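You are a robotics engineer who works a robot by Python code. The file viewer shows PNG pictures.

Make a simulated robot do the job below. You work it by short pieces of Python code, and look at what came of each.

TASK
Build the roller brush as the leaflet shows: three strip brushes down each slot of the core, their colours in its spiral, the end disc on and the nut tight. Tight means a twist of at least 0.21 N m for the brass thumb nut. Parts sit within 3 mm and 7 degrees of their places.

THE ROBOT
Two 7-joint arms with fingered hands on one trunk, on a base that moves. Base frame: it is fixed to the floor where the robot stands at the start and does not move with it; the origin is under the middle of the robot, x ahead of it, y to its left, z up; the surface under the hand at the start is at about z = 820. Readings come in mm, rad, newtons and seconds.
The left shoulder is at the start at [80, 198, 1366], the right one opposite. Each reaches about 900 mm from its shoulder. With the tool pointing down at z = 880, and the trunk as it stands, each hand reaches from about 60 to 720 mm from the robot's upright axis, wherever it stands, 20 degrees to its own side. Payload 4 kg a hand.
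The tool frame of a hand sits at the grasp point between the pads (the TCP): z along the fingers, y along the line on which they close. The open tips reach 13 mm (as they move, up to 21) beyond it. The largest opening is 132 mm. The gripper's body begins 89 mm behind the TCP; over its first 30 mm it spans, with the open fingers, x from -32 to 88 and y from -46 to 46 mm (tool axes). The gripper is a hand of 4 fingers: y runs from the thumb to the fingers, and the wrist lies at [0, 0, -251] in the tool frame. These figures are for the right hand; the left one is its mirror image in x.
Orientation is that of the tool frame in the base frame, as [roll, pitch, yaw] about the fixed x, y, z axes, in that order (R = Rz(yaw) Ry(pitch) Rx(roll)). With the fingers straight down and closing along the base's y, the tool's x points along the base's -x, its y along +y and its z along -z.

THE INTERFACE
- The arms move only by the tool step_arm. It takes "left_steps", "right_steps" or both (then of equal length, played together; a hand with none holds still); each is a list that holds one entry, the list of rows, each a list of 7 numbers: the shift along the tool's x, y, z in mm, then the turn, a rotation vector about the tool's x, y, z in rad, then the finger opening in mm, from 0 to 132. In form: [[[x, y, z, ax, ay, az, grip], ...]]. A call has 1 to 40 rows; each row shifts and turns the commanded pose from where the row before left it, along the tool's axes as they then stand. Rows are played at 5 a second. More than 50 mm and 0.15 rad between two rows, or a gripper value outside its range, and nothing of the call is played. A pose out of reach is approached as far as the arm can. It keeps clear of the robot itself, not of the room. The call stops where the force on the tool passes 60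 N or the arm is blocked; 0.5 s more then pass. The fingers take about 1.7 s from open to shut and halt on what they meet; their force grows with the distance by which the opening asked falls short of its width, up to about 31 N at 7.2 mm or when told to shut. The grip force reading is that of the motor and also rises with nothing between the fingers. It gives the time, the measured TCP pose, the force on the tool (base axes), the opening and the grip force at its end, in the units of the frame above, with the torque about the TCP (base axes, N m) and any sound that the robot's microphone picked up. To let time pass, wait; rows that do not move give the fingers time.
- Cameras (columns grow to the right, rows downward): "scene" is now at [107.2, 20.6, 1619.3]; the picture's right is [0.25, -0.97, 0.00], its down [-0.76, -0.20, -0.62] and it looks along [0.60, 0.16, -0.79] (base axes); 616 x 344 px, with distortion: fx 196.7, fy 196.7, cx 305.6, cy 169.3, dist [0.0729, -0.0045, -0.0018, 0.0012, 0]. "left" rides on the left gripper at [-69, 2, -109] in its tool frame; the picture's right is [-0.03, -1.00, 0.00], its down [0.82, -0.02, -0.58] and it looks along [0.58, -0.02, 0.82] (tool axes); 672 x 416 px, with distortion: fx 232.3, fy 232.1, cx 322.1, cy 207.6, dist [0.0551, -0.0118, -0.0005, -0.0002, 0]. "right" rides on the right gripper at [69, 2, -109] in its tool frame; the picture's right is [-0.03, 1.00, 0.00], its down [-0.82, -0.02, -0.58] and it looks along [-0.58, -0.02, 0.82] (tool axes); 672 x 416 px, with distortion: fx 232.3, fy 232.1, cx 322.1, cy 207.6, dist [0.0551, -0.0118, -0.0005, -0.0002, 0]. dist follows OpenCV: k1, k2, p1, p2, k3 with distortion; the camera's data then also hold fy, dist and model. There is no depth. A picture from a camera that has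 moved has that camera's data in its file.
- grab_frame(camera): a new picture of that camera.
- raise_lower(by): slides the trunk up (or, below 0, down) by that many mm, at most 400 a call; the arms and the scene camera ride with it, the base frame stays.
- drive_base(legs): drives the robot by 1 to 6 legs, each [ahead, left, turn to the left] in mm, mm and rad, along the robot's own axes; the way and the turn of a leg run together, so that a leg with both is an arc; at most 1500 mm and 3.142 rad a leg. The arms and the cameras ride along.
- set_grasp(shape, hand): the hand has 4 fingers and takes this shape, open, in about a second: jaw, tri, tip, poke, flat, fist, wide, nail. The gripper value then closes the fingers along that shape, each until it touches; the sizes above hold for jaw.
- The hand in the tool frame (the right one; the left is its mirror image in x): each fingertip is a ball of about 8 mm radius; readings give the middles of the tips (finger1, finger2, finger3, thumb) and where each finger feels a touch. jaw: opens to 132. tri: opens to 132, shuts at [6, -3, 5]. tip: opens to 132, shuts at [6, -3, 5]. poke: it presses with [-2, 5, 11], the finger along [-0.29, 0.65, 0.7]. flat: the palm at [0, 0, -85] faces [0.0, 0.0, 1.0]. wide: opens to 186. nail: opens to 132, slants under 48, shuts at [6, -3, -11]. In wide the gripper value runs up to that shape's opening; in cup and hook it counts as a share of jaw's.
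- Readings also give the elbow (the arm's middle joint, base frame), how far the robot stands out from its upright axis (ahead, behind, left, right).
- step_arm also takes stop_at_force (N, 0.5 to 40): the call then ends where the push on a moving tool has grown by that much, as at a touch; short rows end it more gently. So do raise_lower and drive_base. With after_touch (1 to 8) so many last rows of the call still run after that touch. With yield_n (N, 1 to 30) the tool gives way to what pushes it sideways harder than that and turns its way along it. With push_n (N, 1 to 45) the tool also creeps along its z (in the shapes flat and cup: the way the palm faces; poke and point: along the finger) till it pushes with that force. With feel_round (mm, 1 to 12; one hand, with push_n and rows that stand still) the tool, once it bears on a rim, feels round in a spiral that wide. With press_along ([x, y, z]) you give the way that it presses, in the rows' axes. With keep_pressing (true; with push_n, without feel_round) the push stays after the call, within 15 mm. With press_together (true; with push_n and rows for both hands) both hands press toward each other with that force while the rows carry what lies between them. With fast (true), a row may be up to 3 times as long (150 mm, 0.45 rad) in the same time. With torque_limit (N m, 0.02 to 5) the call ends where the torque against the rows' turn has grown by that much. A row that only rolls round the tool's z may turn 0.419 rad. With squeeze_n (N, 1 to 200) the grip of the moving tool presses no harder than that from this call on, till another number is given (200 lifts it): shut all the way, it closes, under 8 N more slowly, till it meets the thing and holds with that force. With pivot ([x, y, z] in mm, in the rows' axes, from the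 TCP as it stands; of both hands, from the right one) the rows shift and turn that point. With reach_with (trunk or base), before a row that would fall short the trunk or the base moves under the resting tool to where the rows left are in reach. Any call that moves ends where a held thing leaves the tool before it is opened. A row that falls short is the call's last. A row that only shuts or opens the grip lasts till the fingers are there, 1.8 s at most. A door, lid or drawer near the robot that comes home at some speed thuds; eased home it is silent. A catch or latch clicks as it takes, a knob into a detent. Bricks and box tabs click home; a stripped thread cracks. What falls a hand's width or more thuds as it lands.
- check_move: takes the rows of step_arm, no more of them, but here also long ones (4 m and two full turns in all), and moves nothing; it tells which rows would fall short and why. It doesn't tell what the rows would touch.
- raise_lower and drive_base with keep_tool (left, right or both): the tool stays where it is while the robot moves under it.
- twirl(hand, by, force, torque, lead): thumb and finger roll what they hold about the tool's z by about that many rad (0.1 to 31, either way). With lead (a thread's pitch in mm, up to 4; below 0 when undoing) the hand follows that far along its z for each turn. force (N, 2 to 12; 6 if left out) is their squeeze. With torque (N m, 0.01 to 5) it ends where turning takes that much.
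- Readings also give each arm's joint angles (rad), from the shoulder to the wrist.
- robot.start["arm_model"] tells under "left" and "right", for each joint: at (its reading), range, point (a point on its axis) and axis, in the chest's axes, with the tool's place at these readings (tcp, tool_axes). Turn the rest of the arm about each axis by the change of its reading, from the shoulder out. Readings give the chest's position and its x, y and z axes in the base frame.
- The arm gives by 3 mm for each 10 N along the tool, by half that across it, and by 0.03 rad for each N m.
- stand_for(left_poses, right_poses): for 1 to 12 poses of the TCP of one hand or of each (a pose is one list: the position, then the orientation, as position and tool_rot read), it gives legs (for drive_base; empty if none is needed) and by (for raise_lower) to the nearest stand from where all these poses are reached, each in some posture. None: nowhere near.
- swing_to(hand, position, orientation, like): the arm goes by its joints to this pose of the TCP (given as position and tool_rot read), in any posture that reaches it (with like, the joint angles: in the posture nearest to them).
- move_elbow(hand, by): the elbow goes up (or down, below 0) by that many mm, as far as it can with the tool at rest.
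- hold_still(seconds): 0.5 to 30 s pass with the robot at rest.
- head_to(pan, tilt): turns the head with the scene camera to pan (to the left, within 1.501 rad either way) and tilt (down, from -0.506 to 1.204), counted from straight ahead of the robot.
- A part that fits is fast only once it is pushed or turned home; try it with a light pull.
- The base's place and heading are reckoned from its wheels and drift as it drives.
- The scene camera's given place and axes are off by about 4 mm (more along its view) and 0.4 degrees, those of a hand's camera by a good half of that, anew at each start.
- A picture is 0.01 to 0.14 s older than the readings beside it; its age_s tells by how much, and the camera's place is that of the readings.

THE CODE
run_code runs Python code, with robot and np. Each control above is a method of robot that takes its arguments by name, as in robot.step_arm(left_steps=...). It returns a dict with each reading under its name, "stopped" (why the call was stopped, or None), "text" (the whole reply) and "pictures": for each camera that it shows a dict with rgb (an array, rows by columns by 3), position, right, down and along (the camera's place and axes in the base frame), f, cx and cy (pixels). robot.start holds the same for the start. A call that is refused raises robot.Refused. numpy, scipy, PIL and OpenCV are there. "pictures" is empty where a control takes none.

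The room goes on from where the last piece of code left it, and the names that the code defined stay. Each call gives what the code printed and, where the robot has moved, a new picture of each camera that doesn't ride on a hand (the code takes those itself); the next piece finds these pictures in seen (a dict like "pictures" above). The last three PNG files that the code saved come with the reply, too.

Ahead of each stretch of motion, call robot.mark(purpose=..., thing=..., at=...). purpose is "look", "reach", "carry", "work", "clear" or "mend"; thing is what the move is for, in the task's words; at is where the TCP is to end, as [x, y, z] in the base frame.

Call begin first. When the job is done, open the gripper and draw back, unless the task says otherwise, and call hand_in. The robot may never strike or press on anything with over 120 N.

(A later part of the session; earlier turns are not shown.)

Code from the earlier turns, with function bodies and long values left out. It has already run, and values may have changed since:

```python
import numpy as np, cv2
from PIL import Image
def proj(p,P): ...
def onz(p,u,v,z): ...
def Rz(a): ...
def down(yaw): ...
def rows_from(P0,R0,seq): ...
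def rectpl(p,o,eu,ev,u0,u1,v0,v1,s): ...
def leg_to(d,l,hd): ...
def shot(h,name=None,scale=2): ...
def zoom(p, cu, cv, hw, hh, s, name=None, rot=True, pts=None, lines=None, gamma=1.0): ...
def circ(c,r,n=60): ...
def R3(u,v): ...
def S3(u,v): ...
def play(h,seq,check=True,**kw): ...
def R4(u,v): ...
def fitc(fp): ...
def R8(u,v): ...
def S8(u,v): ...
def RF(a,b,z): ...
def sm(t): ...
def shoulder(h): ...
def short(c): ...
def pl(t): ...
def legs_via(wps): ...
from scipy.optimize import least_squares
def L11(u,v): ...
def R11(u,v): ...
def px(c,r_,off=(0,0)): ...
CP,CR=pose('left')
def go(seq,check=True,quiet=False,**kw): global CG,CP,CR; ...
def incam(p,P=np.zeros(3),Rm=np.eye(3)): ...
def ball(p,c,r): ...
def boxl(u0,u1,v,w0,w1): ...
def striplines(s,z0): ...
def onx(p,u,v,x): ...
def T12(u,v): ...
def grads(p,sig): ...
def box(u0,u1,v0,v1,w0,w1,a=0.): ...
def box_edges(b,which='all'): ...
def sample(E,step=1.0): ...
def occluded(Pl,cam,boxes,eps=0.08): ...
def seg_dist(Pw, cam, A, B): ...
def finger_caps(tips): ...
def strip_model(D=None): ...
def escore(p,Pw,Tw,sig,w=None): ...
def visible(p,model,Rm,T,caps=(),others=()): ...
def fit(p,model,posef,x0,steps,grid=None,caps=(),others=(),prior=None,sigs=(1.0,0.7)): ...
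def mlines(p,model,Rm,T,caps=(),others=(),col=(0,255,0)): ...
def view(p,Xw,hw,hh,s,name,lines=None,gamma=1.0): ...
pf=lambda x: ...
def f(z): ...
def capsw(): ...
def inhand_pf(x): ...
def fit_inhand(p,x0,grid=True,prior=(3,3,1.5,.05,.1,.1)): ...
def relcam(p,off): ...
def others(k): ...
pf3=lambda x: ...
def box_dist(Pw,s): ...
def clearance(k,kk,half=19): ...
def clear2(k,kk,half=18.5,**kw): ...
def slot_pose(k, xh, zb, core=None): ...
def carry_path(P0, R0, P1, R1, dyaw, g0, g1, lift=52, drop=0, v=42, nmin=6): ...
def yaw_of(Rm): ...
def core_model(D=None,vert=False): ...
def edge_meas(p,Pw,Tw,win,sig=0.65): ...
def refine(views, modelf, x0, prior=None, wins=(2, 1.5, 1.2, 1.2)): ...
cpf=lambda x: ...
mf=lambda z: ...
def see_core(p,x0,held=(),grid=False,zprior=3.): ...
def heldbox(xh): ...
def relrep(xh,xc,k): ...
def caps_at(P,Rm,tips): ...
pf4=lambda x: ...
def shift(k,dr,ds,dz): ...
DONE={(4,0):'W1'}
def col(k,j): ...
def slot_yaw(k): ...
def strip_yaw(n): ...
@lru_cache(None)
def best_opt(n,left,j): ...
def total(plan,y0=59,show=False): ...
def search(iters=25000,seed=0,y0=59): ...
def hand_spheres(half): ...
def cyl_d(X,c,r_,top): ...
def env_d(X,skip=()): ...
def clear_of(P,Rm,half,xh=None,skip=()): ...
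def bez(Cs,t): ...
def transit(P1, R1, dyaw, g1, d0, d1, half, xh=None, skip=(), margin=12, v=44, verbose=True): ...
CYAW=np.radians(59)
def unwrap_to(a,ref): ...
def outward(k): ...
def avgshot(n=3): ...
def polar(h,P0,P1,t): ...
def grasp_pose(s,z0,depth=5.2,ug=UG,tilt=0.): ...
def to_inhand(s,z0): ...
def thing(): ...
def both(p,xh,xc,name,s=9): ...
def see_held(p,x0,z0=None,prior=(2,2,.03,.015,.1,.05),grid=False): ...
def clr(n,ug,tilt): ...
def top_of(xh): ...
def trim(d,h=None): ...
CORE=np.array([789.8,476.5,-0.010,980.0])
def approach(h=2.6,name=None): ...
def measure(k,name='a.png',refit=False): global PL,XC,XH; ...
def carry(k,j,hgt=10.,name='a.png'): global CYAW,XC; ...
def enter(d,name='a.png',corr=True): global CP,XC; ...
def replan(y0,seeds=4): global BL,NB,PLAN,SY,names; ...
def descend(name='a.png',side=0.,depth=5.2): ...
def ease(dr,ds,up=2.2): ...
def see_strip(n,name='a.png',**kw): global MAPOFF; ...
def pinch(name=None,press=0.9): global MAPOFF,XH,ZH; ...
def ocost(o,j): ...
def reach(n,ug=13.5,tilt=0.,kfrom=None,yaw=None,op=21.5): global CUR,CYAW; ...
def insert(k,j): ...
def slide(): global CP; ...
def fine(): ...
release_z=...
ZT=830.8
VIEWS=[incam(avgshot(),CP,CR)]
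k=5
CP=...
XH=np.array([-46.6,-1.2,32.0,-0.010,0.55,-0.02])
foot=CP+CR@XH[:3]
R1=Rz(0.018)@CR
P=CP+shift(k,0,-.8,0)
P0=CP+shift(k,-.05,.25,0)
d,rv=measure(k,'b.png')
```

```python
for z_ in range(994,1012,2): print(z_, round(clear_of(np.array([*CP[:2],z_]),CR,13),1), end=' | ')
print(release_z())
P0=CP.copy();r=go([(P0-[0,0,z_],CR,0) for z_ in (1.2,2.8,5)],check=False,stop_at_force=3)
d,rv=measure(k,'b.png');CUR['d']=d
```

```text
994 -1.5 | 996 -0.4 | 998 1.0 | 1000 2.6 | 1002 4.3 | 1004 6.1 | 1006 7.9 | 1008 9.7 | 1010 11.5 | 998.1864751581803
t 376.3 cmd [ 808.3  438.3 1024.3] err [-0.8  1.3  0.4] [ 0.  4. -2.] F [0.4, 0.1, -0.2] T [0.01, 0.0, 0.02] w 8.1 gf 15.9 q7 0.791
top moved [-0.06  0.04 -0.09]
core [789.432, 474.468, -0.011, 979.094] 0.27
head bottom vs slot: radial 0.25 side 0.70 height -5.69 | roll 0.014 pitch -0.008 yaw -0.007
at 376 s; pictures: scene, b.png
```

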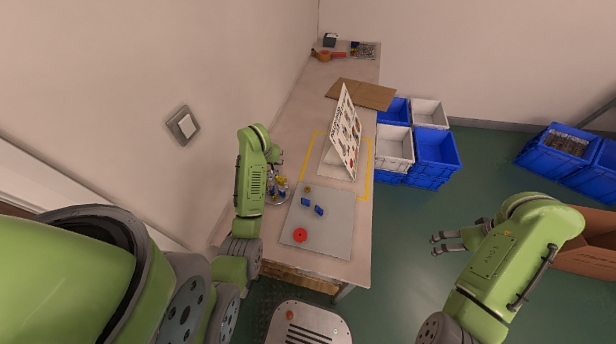

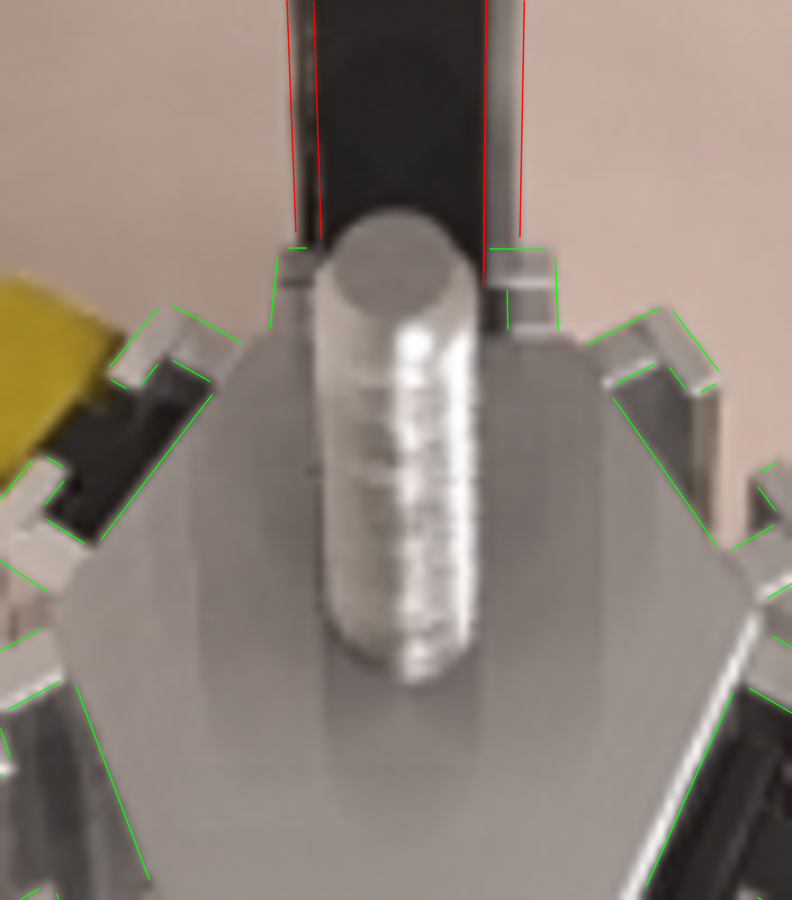

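```python
_r0=release_z; release_z=lambda:1002.0
try: slide()
finally: release_z=_r0
reach('B1',ug=13,kfrom=5,op=21.5); see_strip('B1'); print(clr('B1',13,0.)); VIEWS.append(incam(avgshot(),CP,CR))
```

```text
t 377.8 cmd [ 807.8  438.2 1002. ] err [-0.5  0.7 -0.2] [-1.  1. -2.] F [2.6, -2.6, 2.2] T [0.01, -0.06, 0.0] w 8.1 gf 15.9 q7 0.843
released W3 20.7 [0.0, -0.4, 0.5]
anchor [-0.7 -0.2]
rows 16 top 1021.0
t 383.7 cmd [630.5 444.9 900.6] err [-2.9  1.7 -0.6] [-1.  2. -4.] F [-0.6, -1.2, -0.5] T [0.0, 0.02, -0.02] w 21.7 gf 0.0 q7 -0.894
B1 moved [ 1.   -0.3   0.05] z 830.9 score 3.8 rms 0.41
   B2 [ 2.4  -0.22  0.09] 5.7 188 True
clear {}
shift [ 1.7 -0.3] clear {}
{}
at 384 s; pictures: scene, a.png
```

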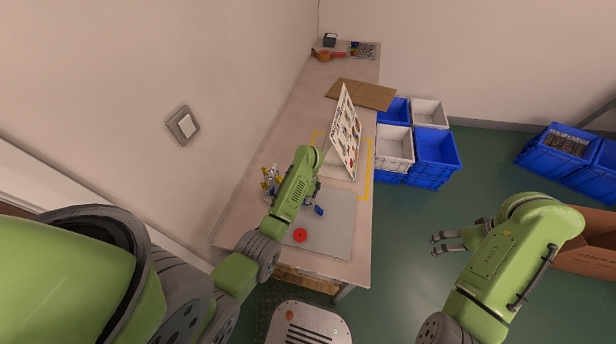

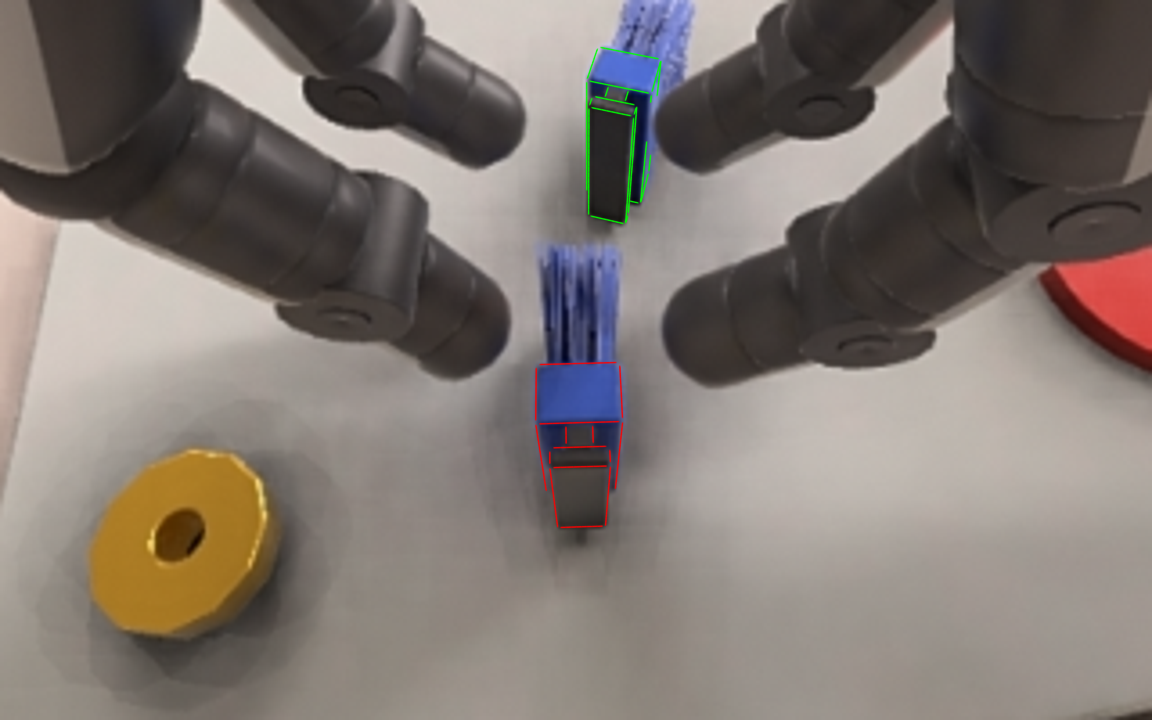

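```python
descend('a.png'); VIEWS.append(incam(avgshot(),CP,CR))
pinch(); OK=insert(4,2); print(OK); print(release_z(), clear_of(np.array([*CP[:2],release_z()]),CR,13))
```

```text
t 384.9 cmd [631.8 443.1 874.6] err [-1.1  2.7  0.7] [ 2.  0. -4.] F [0.4, 0.2, -0.5] T [0.01, 0.04, -0.01] w 21.7 gf 0.1 q7 -0.782
None
B1 moved [-0.85 -0.51 -0.  ] z 830.8 score 3.7 rms 0.43
clear {}
pinch offset [ 0.94 -0.23 -0.02]
t 386.4 cmd [631.8 443.1 873.7] err [-1.8  1.8 -1.1] [ 2.  0. -4.] F [-0.3, -0.6, 0.7] T [0.02, -0.02, 0.02] w 6.4 gf 16.1 q7 -0.777
[[-18.1, 7.8, 5.4], None, None, [-17.9, -7.3, 4.9]]
expected [-30.056, -0.592, 42.583, 0.0, 0.0, -0.005] held [-30.657, -0.236, 42.585, 0.021, 0.018, 0.016] 0.38
path (50, 25, 60, 0.08, 0.95) rows 9 len 213 top 1050.0
t 389.9 cmd [ 766.6  434.6 1031.7] err [-1.8  2.  -0.3] [-3. -2. -3.] F [0.0, -0.1, 0.7] T [0.01, 0.01, 0.01] w 5.8 gf 16.0 q7 -0.731
held [-30.781, -0.196, 42.586, -0.0, 0.02, -0.03] 0.39
core [790.99, 474.408, -0.01, 979.348] 0.29
head bottom vs slot: radial 0.08 side -0.95 height 9.25 | roll -0.021 pitch 0.001 yaw -0.047
t 391.5 cmd [ 767.9  434.  1025.5] err [-0.8  2.6 -1. ] [ 5. -1. -3.] F [-0.1, 0.5, -0.2] T [0.02, -0.01, -0.04] w 5.8 gf 16.1 q7 -0.611
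top moved [ 0.01 -0.03  0.  ]
core [790.195, 473.826, -0.009, 979.647] 0.32
head bottom vs slot: radial -0.90 side 0.37 height 2.70 | roll 0.000 pitch -0.000 yaw -0.001
t 392.5 cmd [ 767.4  433.6 1024.2] err [-0.   1.4 -1.7] [ 2. -2. -3.] F [0.3, -1.1, 0.0] T [-0.02, 0.02, -0.01] w 6.1 gf 16.0 q7 -0.569
top moved [ 0.05 -0.08  0.  ]
core [789.922, 474.23, -0.008, 980.332] 0.31
head bottom vs slot: radial -0.11 side 0.57 height 0.72 | roll 0.000 pitch -0.000 yaw -0.001
t 394.0 cmd [ 767.1  433.7 1018.7] err [-1.3  1.9 -0.7] [ 2. -2. -3.] F [0.4, -0.5, 0.2] T [0.03, -0.05, -0.03] w 6.2 gf 16.1 q7 -0.555
top moved [ 0.26 -0.11  0.01]
core [790.711, 474.393, -0.008, 979.449] 0.33
head bottom vs slot: radial 0.51 side -0.44 height -3.90 | roll 0.000 pitch -0.000 yaw -0.002
True
990.4796675521325 2.7537027865843893
at 394 s; pictures: scene, b.png, a.png
```

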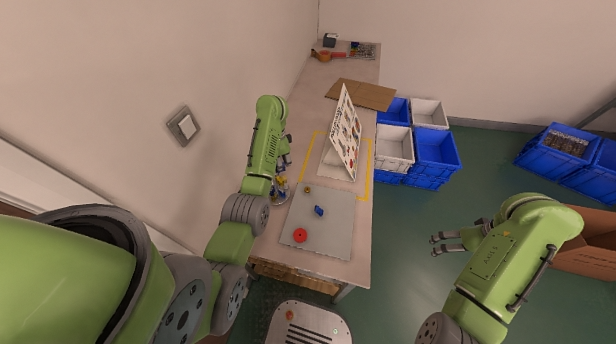

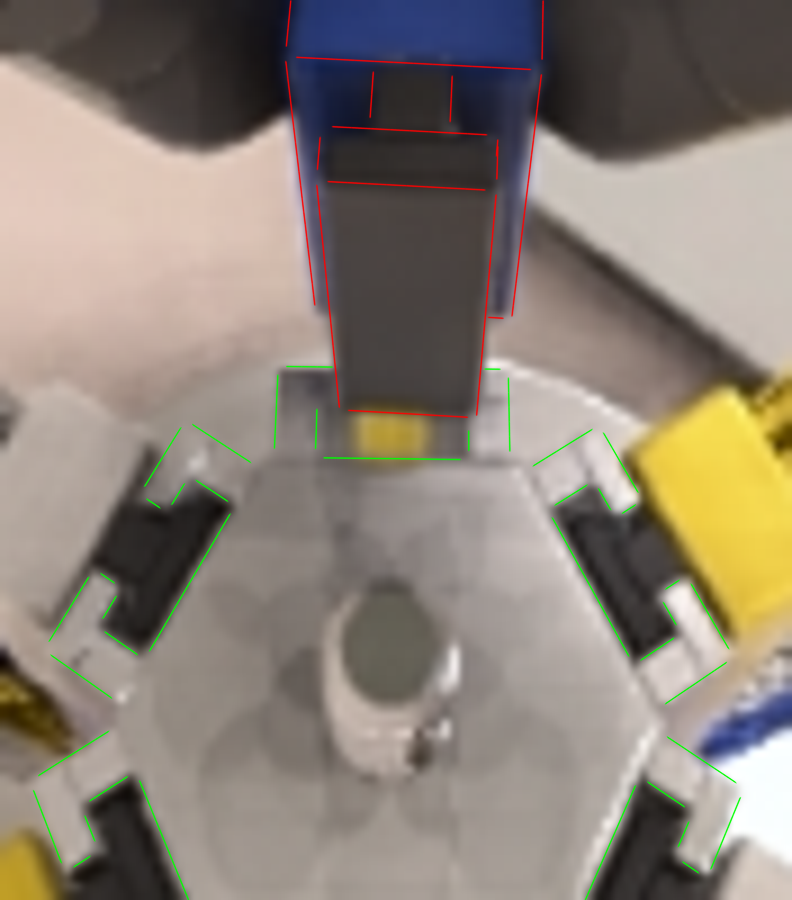

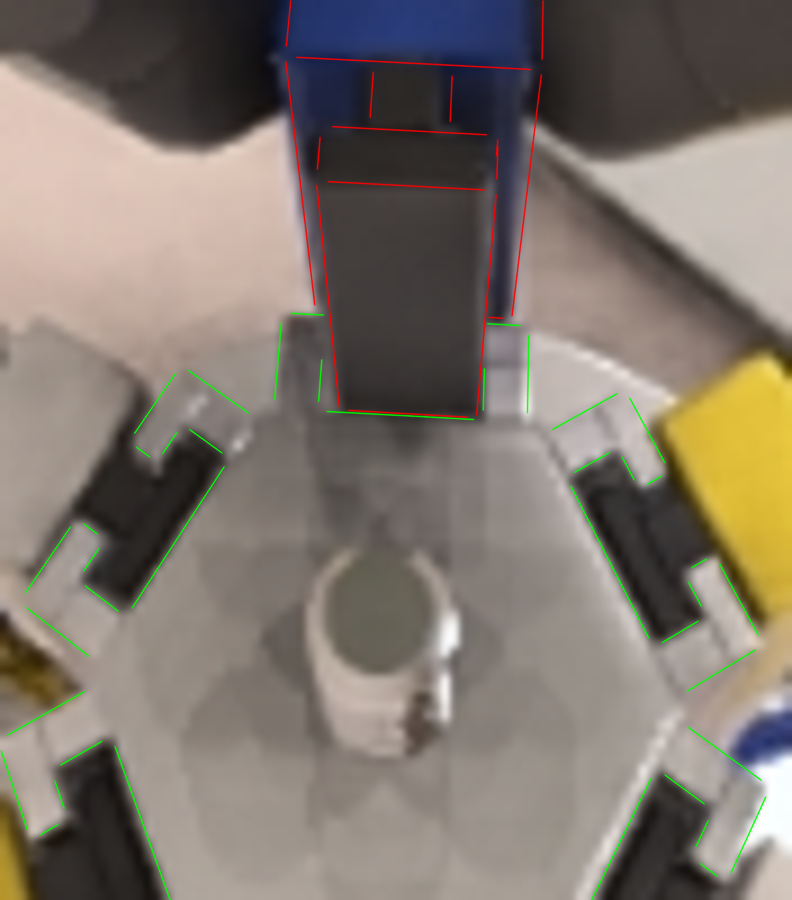

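```python
_r0=release_z; release_z=lambda:991.5
try: slide()
finally: release_z=_r0
reach('B2',ug=13,kfrom=4,op=21.5); see_strip('B2'); VIEWS.append(incam(avgshot(),CP,CR))
```

```text
t 396.0 cmd [767.5 433.9 991.5] err [-0.9  2.  -0.8] [ 2. -2. -3.] F [-0.5, 0.5, -0.4] T [0.02, -0.02, 0.01] w 6.1 gf 15.6 q7 -0.429
released B1 22.7 [0.9, -0.3, -0.3]
anchor [ 0.6 -0.3]
rows 11 top 1002.0
t 399.9 cmd [560.3 443.5 900.6] err [-1.2  2.3 -2.4] [ 1. -2. -6.] F [-0.4, 0.0, 0.7] T [-0.06, -0.02, -0.01] w 22.6 gf 0.1 q7 -0.908
B2 moved [ 1.2  -1.   -0.08] z 830.8 score 3.9 rms 0.45
clear {}
shift [ 1.2 -1. ] clear {}
at 400 s; pictures: scene, a.png
```

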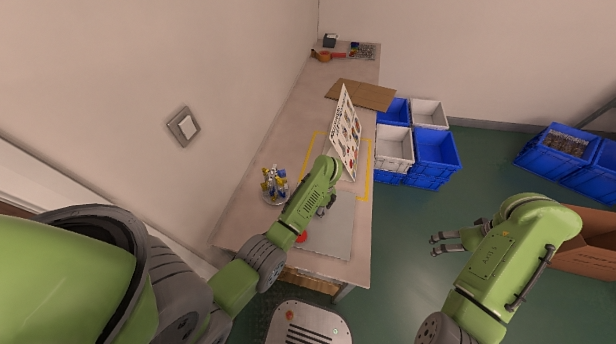

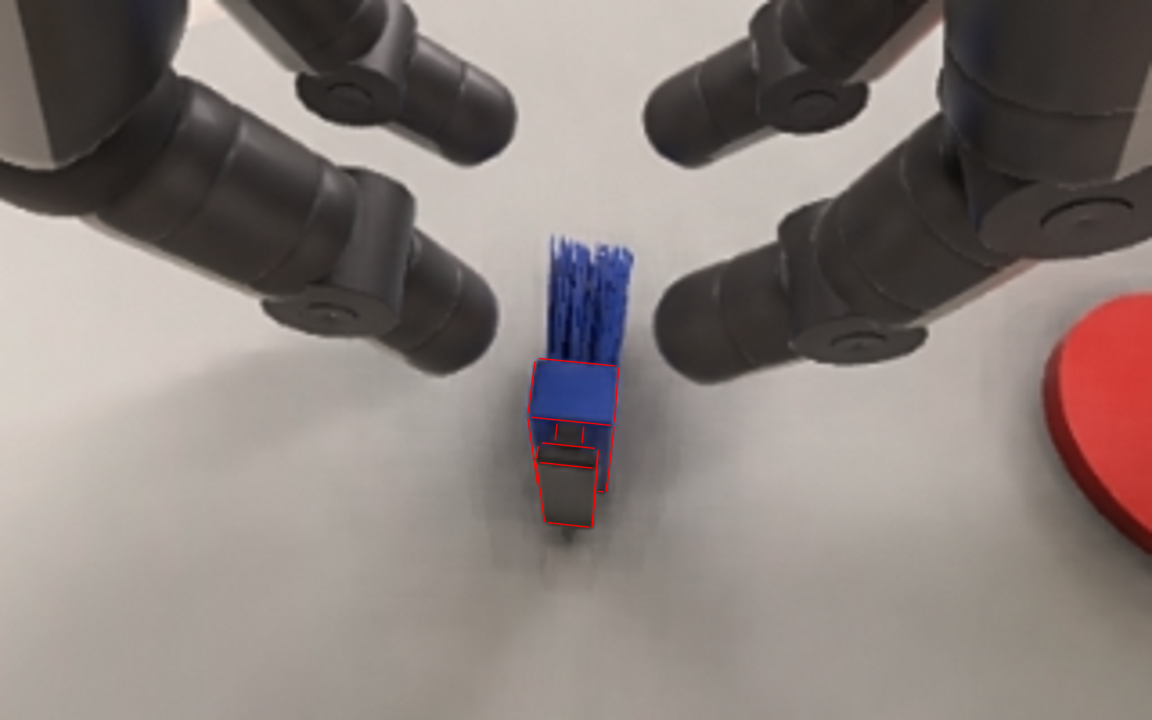

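```python
descend('a.png'); VIEWS.append(incam(avgshot(),CP,CR))
pinch(); OK=insert(1,2); print(OK); print(release_z(), clear_of(np.array([*CP[:2],release_z()]),CR,13))
```

```text
t 401.3 cmd [561.7 444.8 874.6] err [-1.   2.  -0.8] [4. 1. 3.] F [0.2, 0.2, 0.2] T [-0.02, -0.01, -0.02] w 22.6 gf 0.0 q7 -0.923
None
B2 moved [-0.15  0.7  -0.01] z 830.8 score 3.8 rms 0.38
clear {}
pinch offset [0.23 0.75 0.02]
t 402.8 cmd [561.7 444.8 873.7] err [-1.3  1.4 -0.8] [4. 1. 3.] F [0.4, -0.1, -0.2] T [0.01, 0.03, 0.01] w 7.5 gf 15.9 q7 -0.922
[[-19.1, 6.1, 5.2], None, None, [-19.0, -8.3, 3.8]]
expected [-30.765, 0.372, 42.624, 0.0, 0.0, -0.006] held [-31.367, -0.342, 42.629, -0.001, 0.012, 0.031] 0.36
path (50, 60, 0, 0.08, 0.95) rows 34 len 323 top 1056.0
t 410.9 cmd [ 815.4  514.8 1031.6] err [-0.8  1.5 -0.6] [-1. -5. -5.] F [0.1, -0.1, -0.2] T [0.0, 0.02, -0.01] w 7.1 gf 16.6 q7 2.199
held [-31.84, -0.473, 42.629, 0.001, 0.023, 0.012] 0.35
core [789.676, 474.748, -0.007, 979.286] 0.27
head bottom vs slot: radial -0.29 side -0.29 height 9.31 | roll 0.002 pitch 0.011 yaw -0.022
t 412.0 cmd [ 814.4  515.3 1025.6] err [-0.4 -0.3 -1.1] [-4. -6. -1.] F [0.6, -0.1, -0.7] T [0.0, 0.0, 0.02] w 7.1 gf 15.8 q7 2.285
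top moved [-0.02  0.04  0.  ]
core [790.102, 475.839, -0.01, 978.81] 0.24
head bottom vs slot: radial -1.16 side -0.15 height 3.48 | roll -0.000 pitch 0.000 yaw 0.002
t 412.8 cmd [ 814.7  516.  1023.6] err [-1.2  1.1  0.2] [-4. -6. -1.] F [0.6, 0.1, -0.1] T [-0.01, -0.02, 0.03] w 7.1 gf 15.8 q7 2.285
top moved [-0.02  0.06  0.  ]
core [789.621, 474.9, -0.01, 978.426] 0.31
head bottom vs slot: radial 0.65 side 0.01 height 1.78 | roll -0.000 pitch 0.000 yaw 0.002
t 414.5 cmd [ 814.5  515.6 1017.1] err [-0.5  2.  -0.6] [-4. -6. -1.] F [1.0, -0.1, 0.4] T [0.02, -0.01, -0.02] w 7.1 gf 15.9 q7 2.337
top moved [-0.05  0.16 -0.  ]
core [789.27, 475.096, -0.009, 979.177] 0.27
head bottom vs slot: radial 0.20 side -0.40 height -5.47 | roll -0.000 pitch 0.000 yaw 0.002
True
990.6634484715286 3.2766484733822256
at 415 s; pictures: scene, b.png, a.png
```

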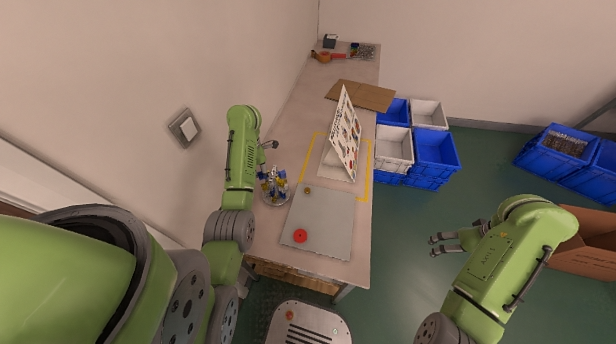

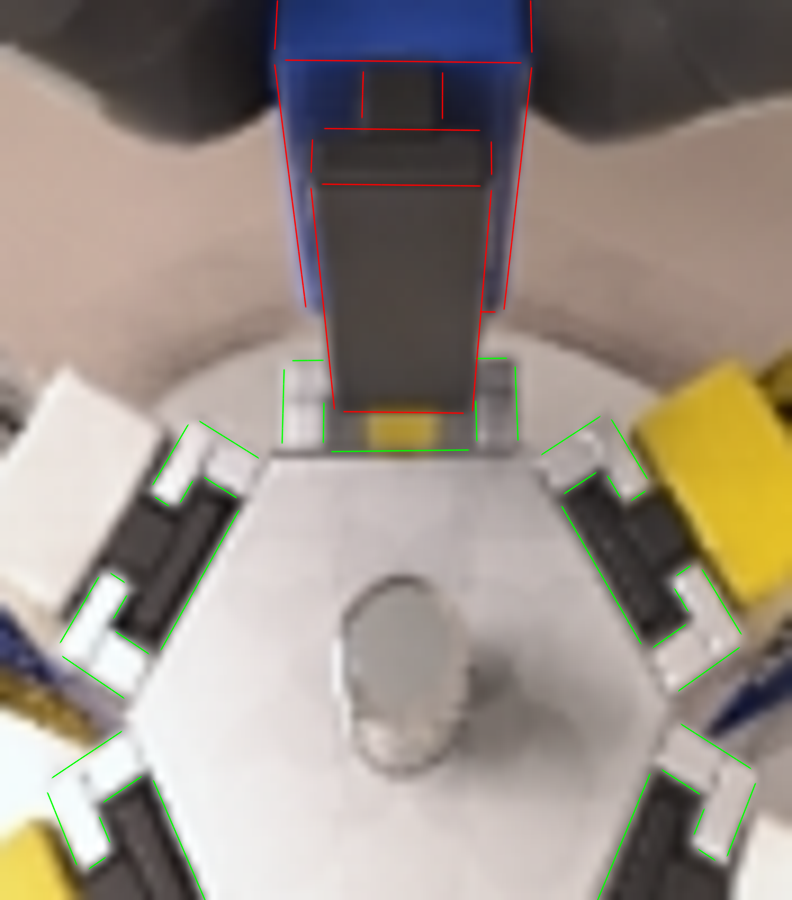

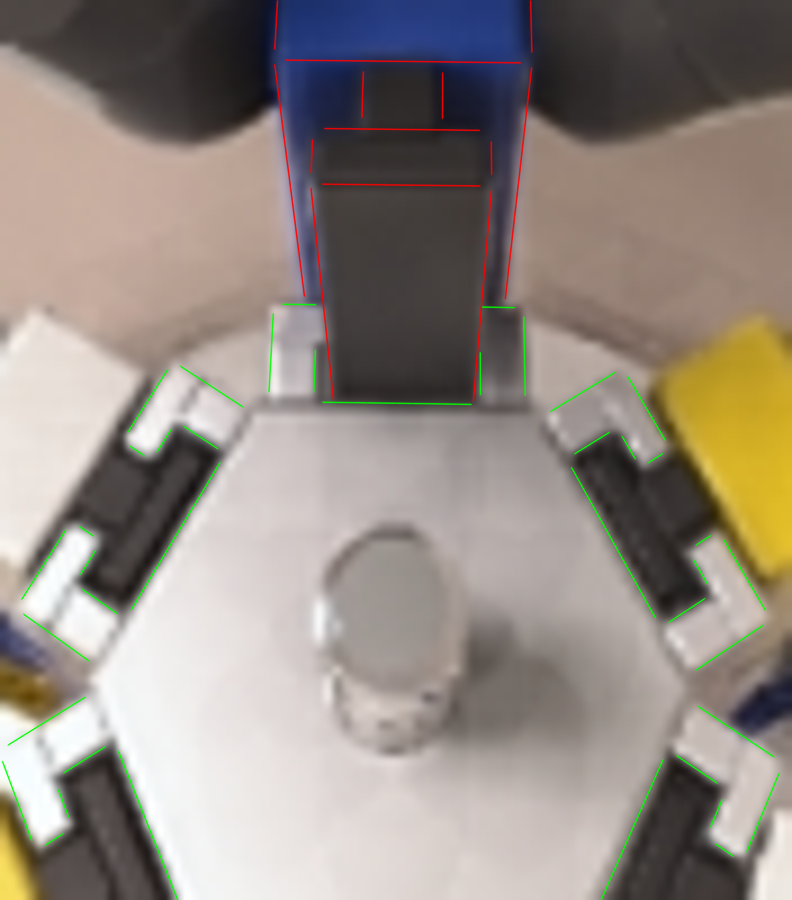

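```python
_r0=release_z; release_z=lambda:991.5
try: slide()
finally: release_z=_r0
p=avgshot();pw=incam(p,CP,CR);view(pw,[CORE[0],CORE[1],CORE[3]],150,130,4,'a.png')
print(sorted(DONE.items()))
```

```text
t 416.1 cmd [814.1 515.6 991.5] err [-0.9  2.8 -1. ] [-4. -6. -1.] F [1.5, 0.5, 0.7] T [-0.02, -0.02, -0.02] w 7.1 gf 16.3 q7 2.436
released B2 21.1 [0.3, -0.4, 0.0]
anchor [-0.8  0.4]
[((0, 0), 'B6'), ((0, 1), 'W4'), ((0, 2), 'Y3'), ((1, 0), 'W5'), ((1, 1), 'Y5'), ((1, 2), 'B2'), ((2, 0), 'Y4'), ((2, 1), 'B5'), ((2, 2), 'W2'), ((3, 0), 'B4'), ((3, 1), 'W6'), ((3, 2), 'Y1'), ((4, 0), 'W1'), ((4, 1), 'Y2'), ((4, 2), 'B1'), ((5, 0), 'Y6'), ((5, 1), 'B3'), ((5, 2), 'W3')]
at 418 s; pictures: scene, a.png
```

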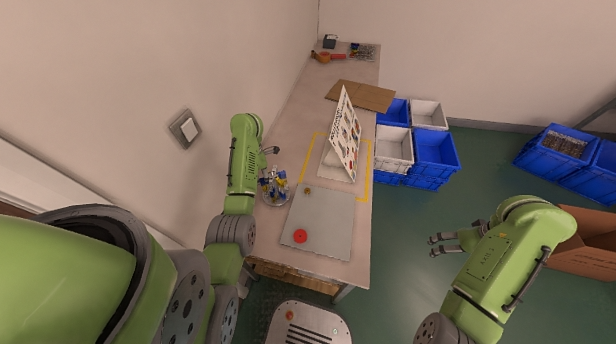

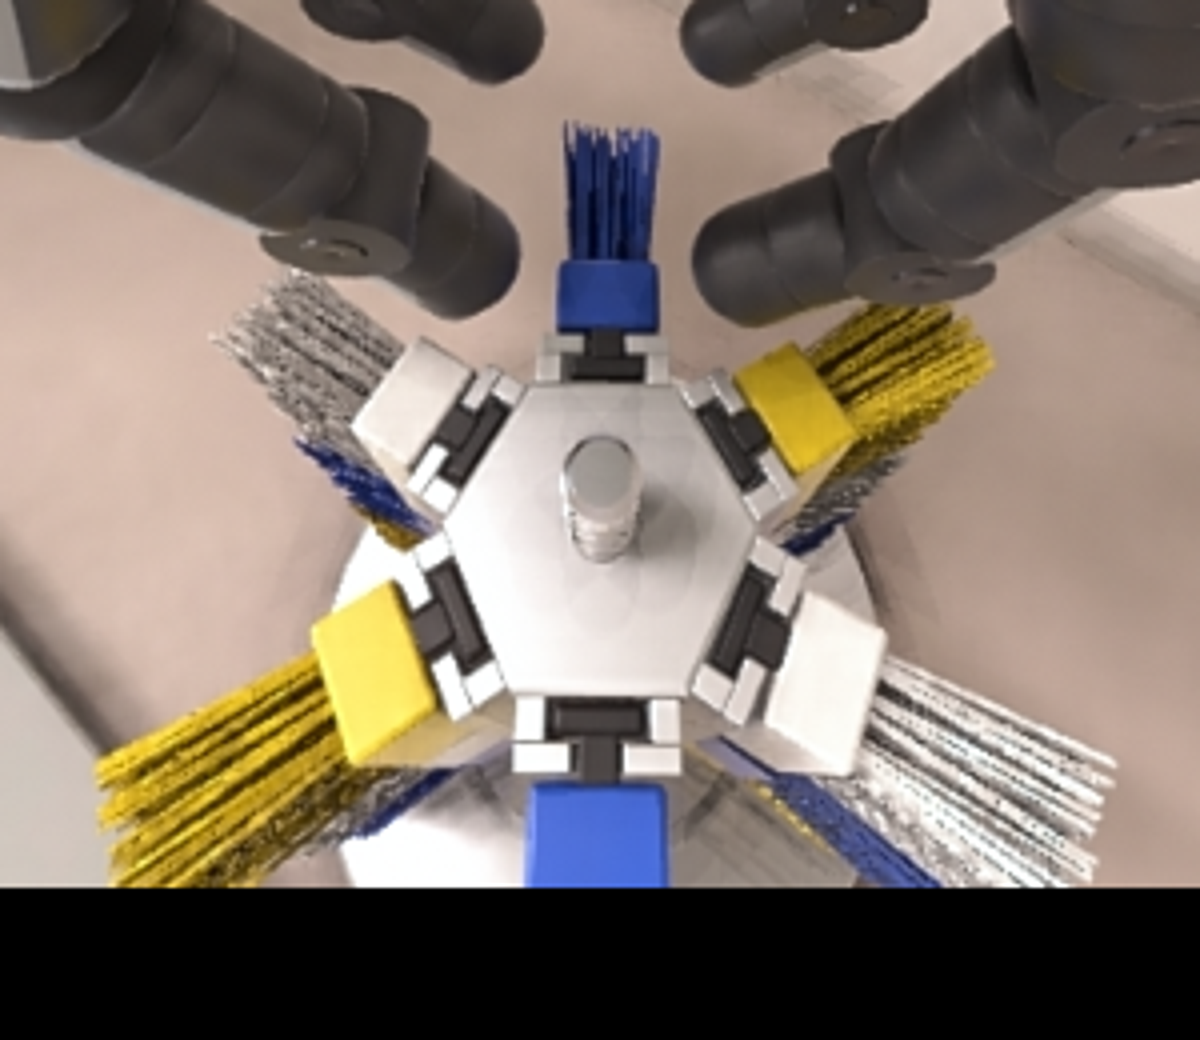

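```python
ims=[]
for p in VIEWS:
    a=view(p,[575,569,837],60,50,4,lines=[circ([575,569,837],28.5),circ([575,569,837],4.4)]).im
    b=view(p,[677,383,847],40,33.4,6,lines=[circ([677,383,847],14.5),circ([677,383,847],4)]).im if False else view(p,[677,383,847],30,25,8,lines=[circ([677,383,847],14.5),circ([677,383,847],4)]).im
    ims.append(np.vstack([a,b]))
Image.fromarray(np.hstack(ims[:3])).save('a.png');Image.fromarray(np.hstack(ims[3:])).save('b.png')
```

```text
Traceback (most recent call last):
  File "code137", line 3, in <module>
    a=view(p,[575,569,837],60,50,4,lines=[circ([575,569,837],28.5),circ([575,569,837],4.4)]).im
      ~~~~^^^^^^^^^^^^^^^^^^^^^^^^^^^^^^^^^^^^^^^^^^^^^^^^^^^^^^^^^^^^^^^^^^^^^^^^^^^^^^^^^^
TypeError: view() missing 1 required positional argument: 'name'
at 418 s; pictures: none, as the robot has not moved
```

```python
ims=[]
for p in VIEWS:
    a=view(p,[575,569,837],60,50,4,None,lines=[circ([575,569,837],28.5),circ([575,569,837],4.4)]).im
    b=view(p,[677,383,847],30,25,8,None,lines=[circ([677,383,847],14.5),circ([677,383,847],4)]).im
    ims.append(np.vstack([a,b]))
Image.fromarray(np.hstack(ims[:3])).save('a.png');Image.fromarray(np.hstack(ims[3:])).save('b.png')
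```

```text
at 418 s; pictures: a.png, b.png
```

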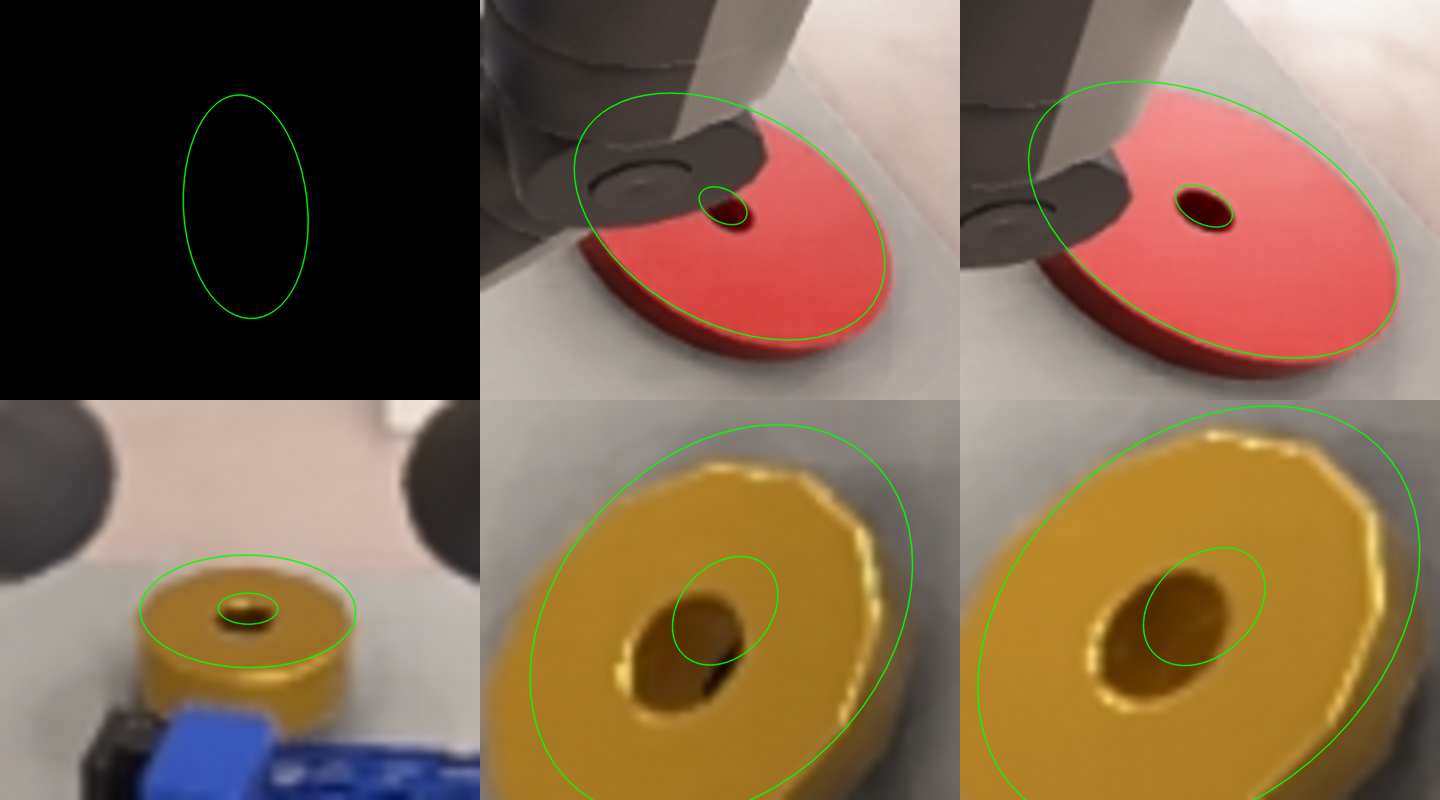

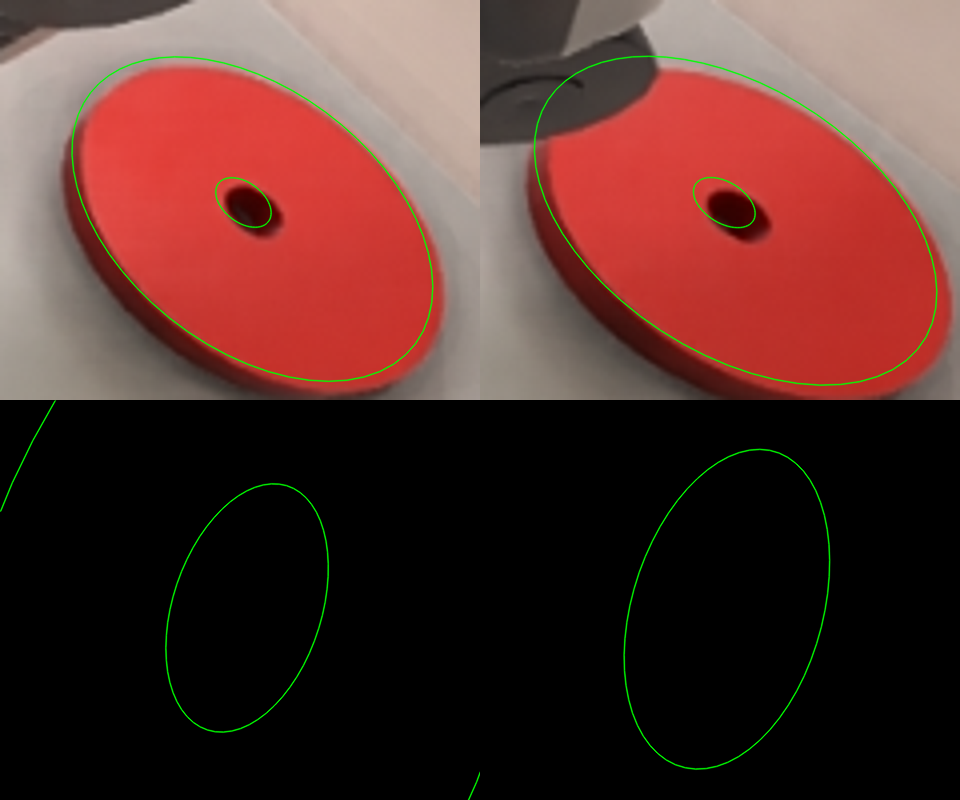

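```python
def ring(c,r,Rm=np.eye(3),n=120):
    t=np.linspace(0,2*np.pi,n,endpoint=False);N=np.c_[np.cos(t),np.sin(t),0*t]@Rm.T;T=np.c_[-np.sin(t),np.cos(t),0*t]@Rm.T
    return np.array(c,float)+r*N,T,N
def ringfit(p,rings,x0,prior,ok=None,wins=(3,2,1.5,1.2)):
    # rings(x): list of (centre, r, Rm, 'all'|'near'|'far')
    x=np.array(x0,float);xs=x.copy();prior=np.array(prior,float)
    for win in wins:
        M=[]
        for c,r_,Rm,which in rings(x):
            P,T,N=ring(c,r_,Rm);v=p['position']-P;s=(v*N).sum(1)/np.linalg.norm(v,axis=1)
            vis={'all':s>-9,'near':s>0.2,'far':s<-0.1}[which];uv=proj(p,P);vis=vis&(uv[:,0]>5)&(uv[:,0]<666)&(uv[:,1]>5)&(uv[:,1]<410)
            if ok is not None: vis=vis&ok(uv)
            M.append((vis,)+edge_meas(p,P[vis],T[vis],win) if vis.any() else None)
        def f(z):
            out=[]
            for (c,r_,Rm,_),m in zip(rings(z),M):
                if m is None: continue
                vis,q,n,w=m;out.append(((proj(p,ring(c,r_,Rm)[0][vis])-q)*n).sum(1)*w)
            return np.concatenate(out+[0.5*(z-xs)/prior])
        res=least_squares(f,x,loss='soft_l1',f_scale=0.3,x_scale='jac');x=res.x
    return x,np.sqrt(np.mean(res.fun**2))
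def notfinger(p,thr=105,grow=4):
    a=p['rgb'].astype(int);m=((a.max(2)<thr)&(a.max(2)-a.min(2)<22)).astype(np.uint8)
    m=cv2.morphologyEx(m,cv2.MORPH_OPEN,np.ones((5,5),np.uint8));m=cv2.dilate(m,np.ones((2*grow+1,2*grow+1),np.uint8))
    return lambda uv:m[np.clip(uv[:,1].round().astype(int),0,415),np.clip(uv[:,0].round().astype(int),0,671)]==0
I3=np.eye(3)
drings=lambda x:[([x[0],x[1],ZT+x[2]],x[3],I3,'all'),([x[0],x[1],ZT],x[3],I3,'near'),([x[0],x[1],ZT+x[2]],x[4],I3,'all')]
ims=[]
for p in VIEWS[2:]:
    x,e=ringfit(p,drings,[577,570.5,6,28.5,4.4] if p is not VIEWS[2] else [575.5,569,6,28.5,4.4],[5,5,3,3,2],notfinger(p));print(x.round(2),round(e,2))
    ims.append(view(p,[x[0],x[1],837],60,50,4,None,lines=[circ(c,r_) for c,r_,_,_ in drings(x)]).im)
Image.fromarray(np.hstack(ims)).save('a.png')
nrings=lambda x:[([x[0],x[1],ZT+x[2]],x[3],I3,'all'),([x[0],x[1],ZT],x[3],I3,'near'),([x[0],x[1],ZT+x[2]],x[4],I3,'all')]
ims=[]
for p in VIEWS[1:3]:
    c=onz(*view(p,[677,383,847],30,25,8,None)(*((205,255) if p is VIEWS[1] else (203,236))),844);print(c)
    x,e=ringfit(p,nrings,[c[0],c[1],13,14.5,4],[5,5,3,3,2],notfinger(p));print(x.round(2),round(e,2))
    ims.append(view(p,[x[0],x[1],842],45,45,7,None,lines=[circ(c,r_) for c,r_,_,_ in nrings(x)]).im)
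ims.append(view(VIEWS[0],[x[0],x[1],842],45,45,7,None,lines=[circ(c,r_) for c,r_,_,_ in nrings(x)]).im)
Image.fromarray(np.hstack(ims)).save('b.png')
```

```text
[577.51 567.76   7.76  27.87   4.07] 0.11
[577.11 568.78   7.7   28.05   4.23] 0.22
[577.94 568.55   7.63  27.82   4.18] 0.24
[680.39644159 380.14004554 844.        ]
[680.21 380.2   13.04  14.79   4.25] 0.27
[679.17700543 379.72130097 844.        ]
[679.03 379.7   13.05  14.7    4.23] 0.33
at 418 s; pictures: a.png, b.png
```

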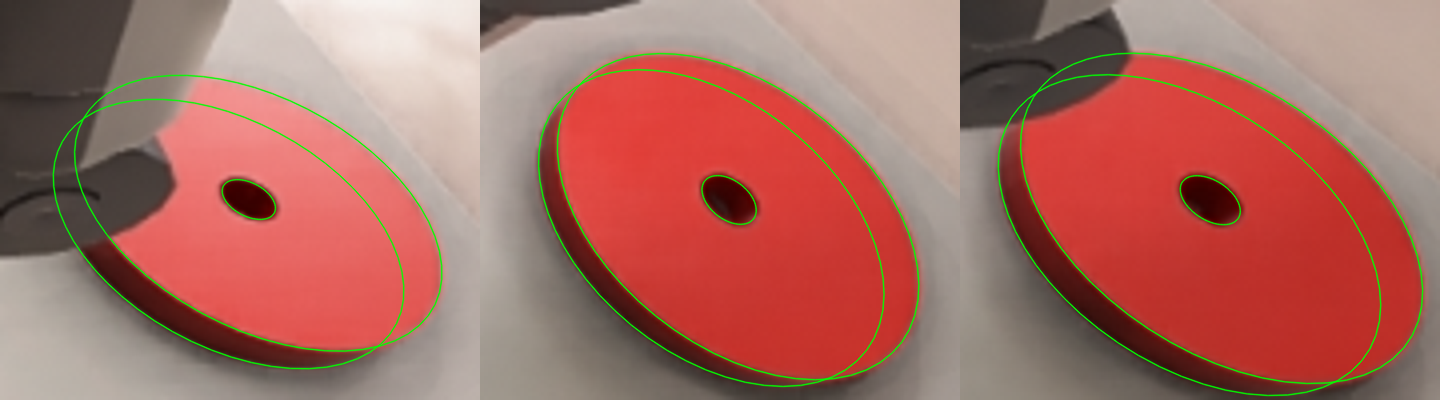

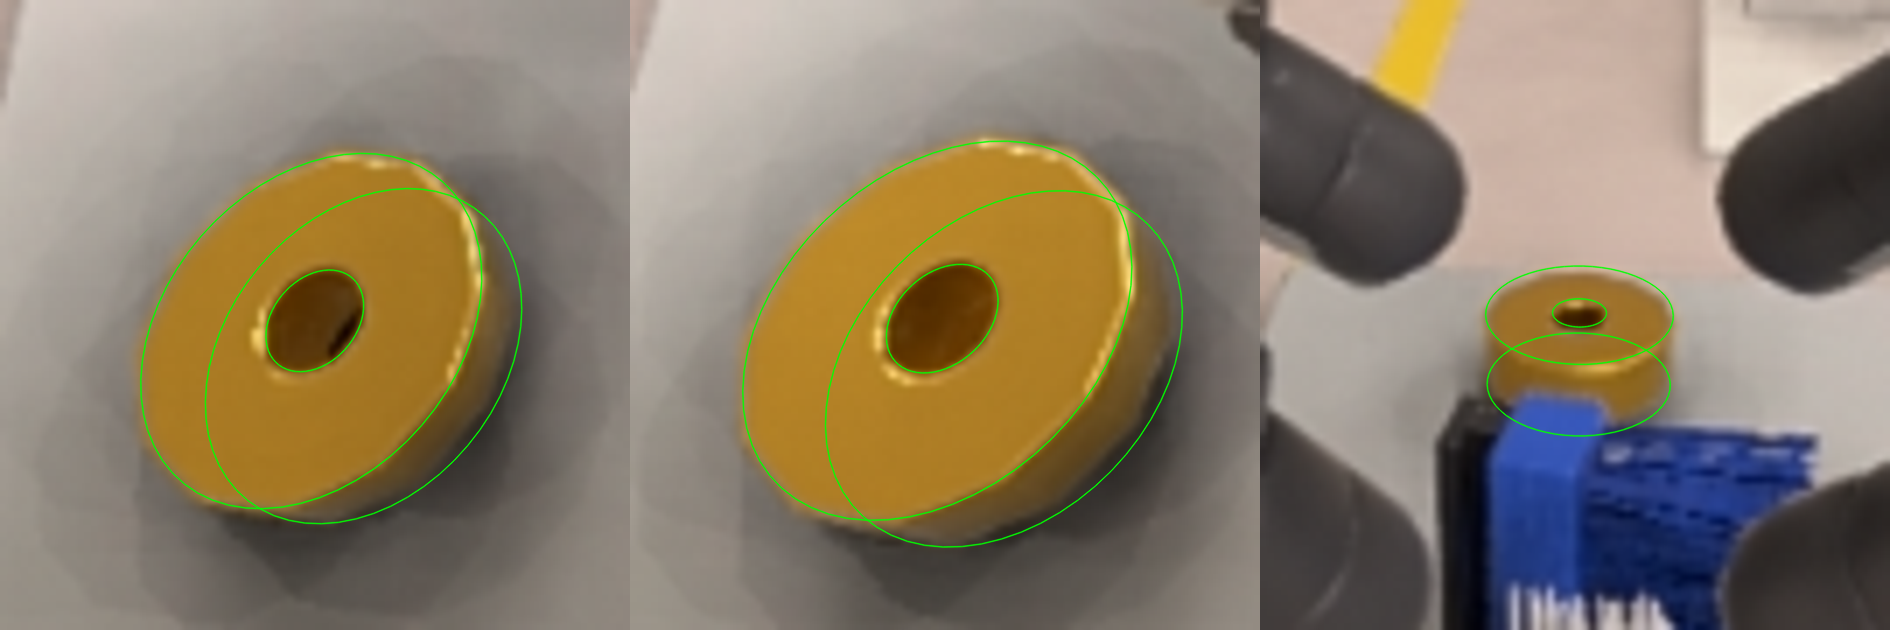

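```python
DISC=np.array([577.5,568.4]);NUT=np.array([679.8,379.7])
print(np.degrees(CYAW),np.degrees(yaw_of(CR)))
y1=np.radians(205);R1=down(y1);Pg=np.array([*DISC,ZT+13.])
y0=unwrap_to(yaw_of(CR),CYAW)
seq=transit(Pg+[0,0,22],R1,y1-y0,62,outward(1)*0.45+[0,0,.9],[0,0,1],18)
print([round(clear_of(P,Rm,g/2+8),1) for P,Rm,g in seq]);print(np.array([q[0] for q in seq]).round())
print(robot.check_move(left_steps=[rows_from(CP,CR,seq+[(Pg,R1,62)])])['text'])
```

```text
237.63063049870388 -121.09268441688792
path (50, 25, 60, 0.08, 0.95) rows 11 len 312 top 1012.0
[np.float64(13.5), np.float64(19.9), np.float64(16.0), np.float64(10.9), np.float64(9.5), np.float64(37.0), np.float64(57.6), np.float64(80.0), np.float64(96.6), np.float64(106.6), np.float64(107.6)]
[[ 814.  521. 1002.]
 [ 798.  530. 1012.]
 [ 768.  538. 1009.]
 [ 731.  545.  997.]
 [ 695.  551.  978.]
 [ 661.  557.  956.]
 [ 630.  561.  931.]
 [ 606.  564.  908.]
 [ 590.  567.  889.]
 [ 581.  568.  875.]
 [ 578.  568.  866.]]
every row is in reach
left fingertips at the last pose, as now bent (base frame): [[568.0, 546.0, 838.0], [600.0, 562.0, 838.0], [585.0, 594.0, 837.0], [552.0, 580.0, 838.0]]
at 418 s; pictures: scene
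```

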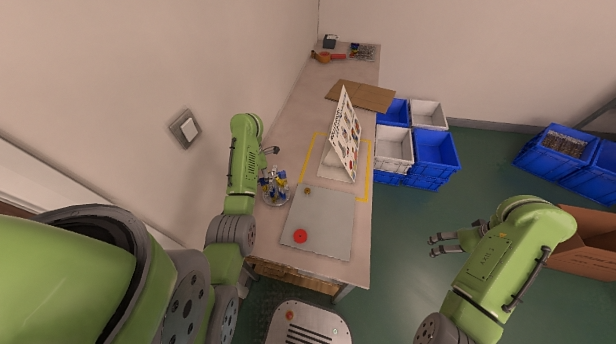

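```python
seq=transit(Pg+[0,0,22],R1,y1-y0,62,outward(1)*0.4+[0,0,1.25],[0,0,1],22,margin=18)
print([round(float(clear_of(P,Rm,g/2+8)),1) for P,Rm,g in seq])
robot.mark(purpose='reach',thing='end disc',at=list(map(float,Pg)))
r=go(seq);CYAW=y1
DT,DR,DH=7.8,28.0,4.25
def see_disc(name='a.png'):
    global DISC,ZD
    p=incam(avgshot(),CP,CR)
    rings=lambda x:[([x[0],x[1],x[2]+DT],DR,I3,'all'),([x[0],x[1],x[2]],DR,I3,'near'),([x[0],x[1],x[2]+DT],x[3],I3,'all')]
    x,e=ringfit(p,rings,[*DISC,ZT,DH],[5,5,3,1],notfinger(p),wins=(5,3,2,1.5,1.2));print('disc',x.round(2),round(e,2));DISC=x[:2];ZD=x[2]
    view(p,[x[0],x[1],837],140,90,4,name,lines=[circ(c,r_) for c,r_,_,_ in rings(x)]);return p
p=see_disc()
```

```text
path (50, 25, 60, 0.08, 0.95) rows 11 len 324 top 1021.0
[15.3, 21.4, 22.7, 18.5, 14.6, 37.4, 56.8, 79.6, 96.4, 106.5, 107.6]
t 420.1 cmd [577.5 568.4 865.8] err [-0.3 -0.5 -0.1] [-3. -2. -0.] F [-0.1, 0.5, 0.1] T [0.02, 0.01, 0.0] w 61.2 gf 0.1 q7 2.627
disc [577.35 570.65 829.78   4.33] 0.18
at 420 s; pictures: scene, a.png
```

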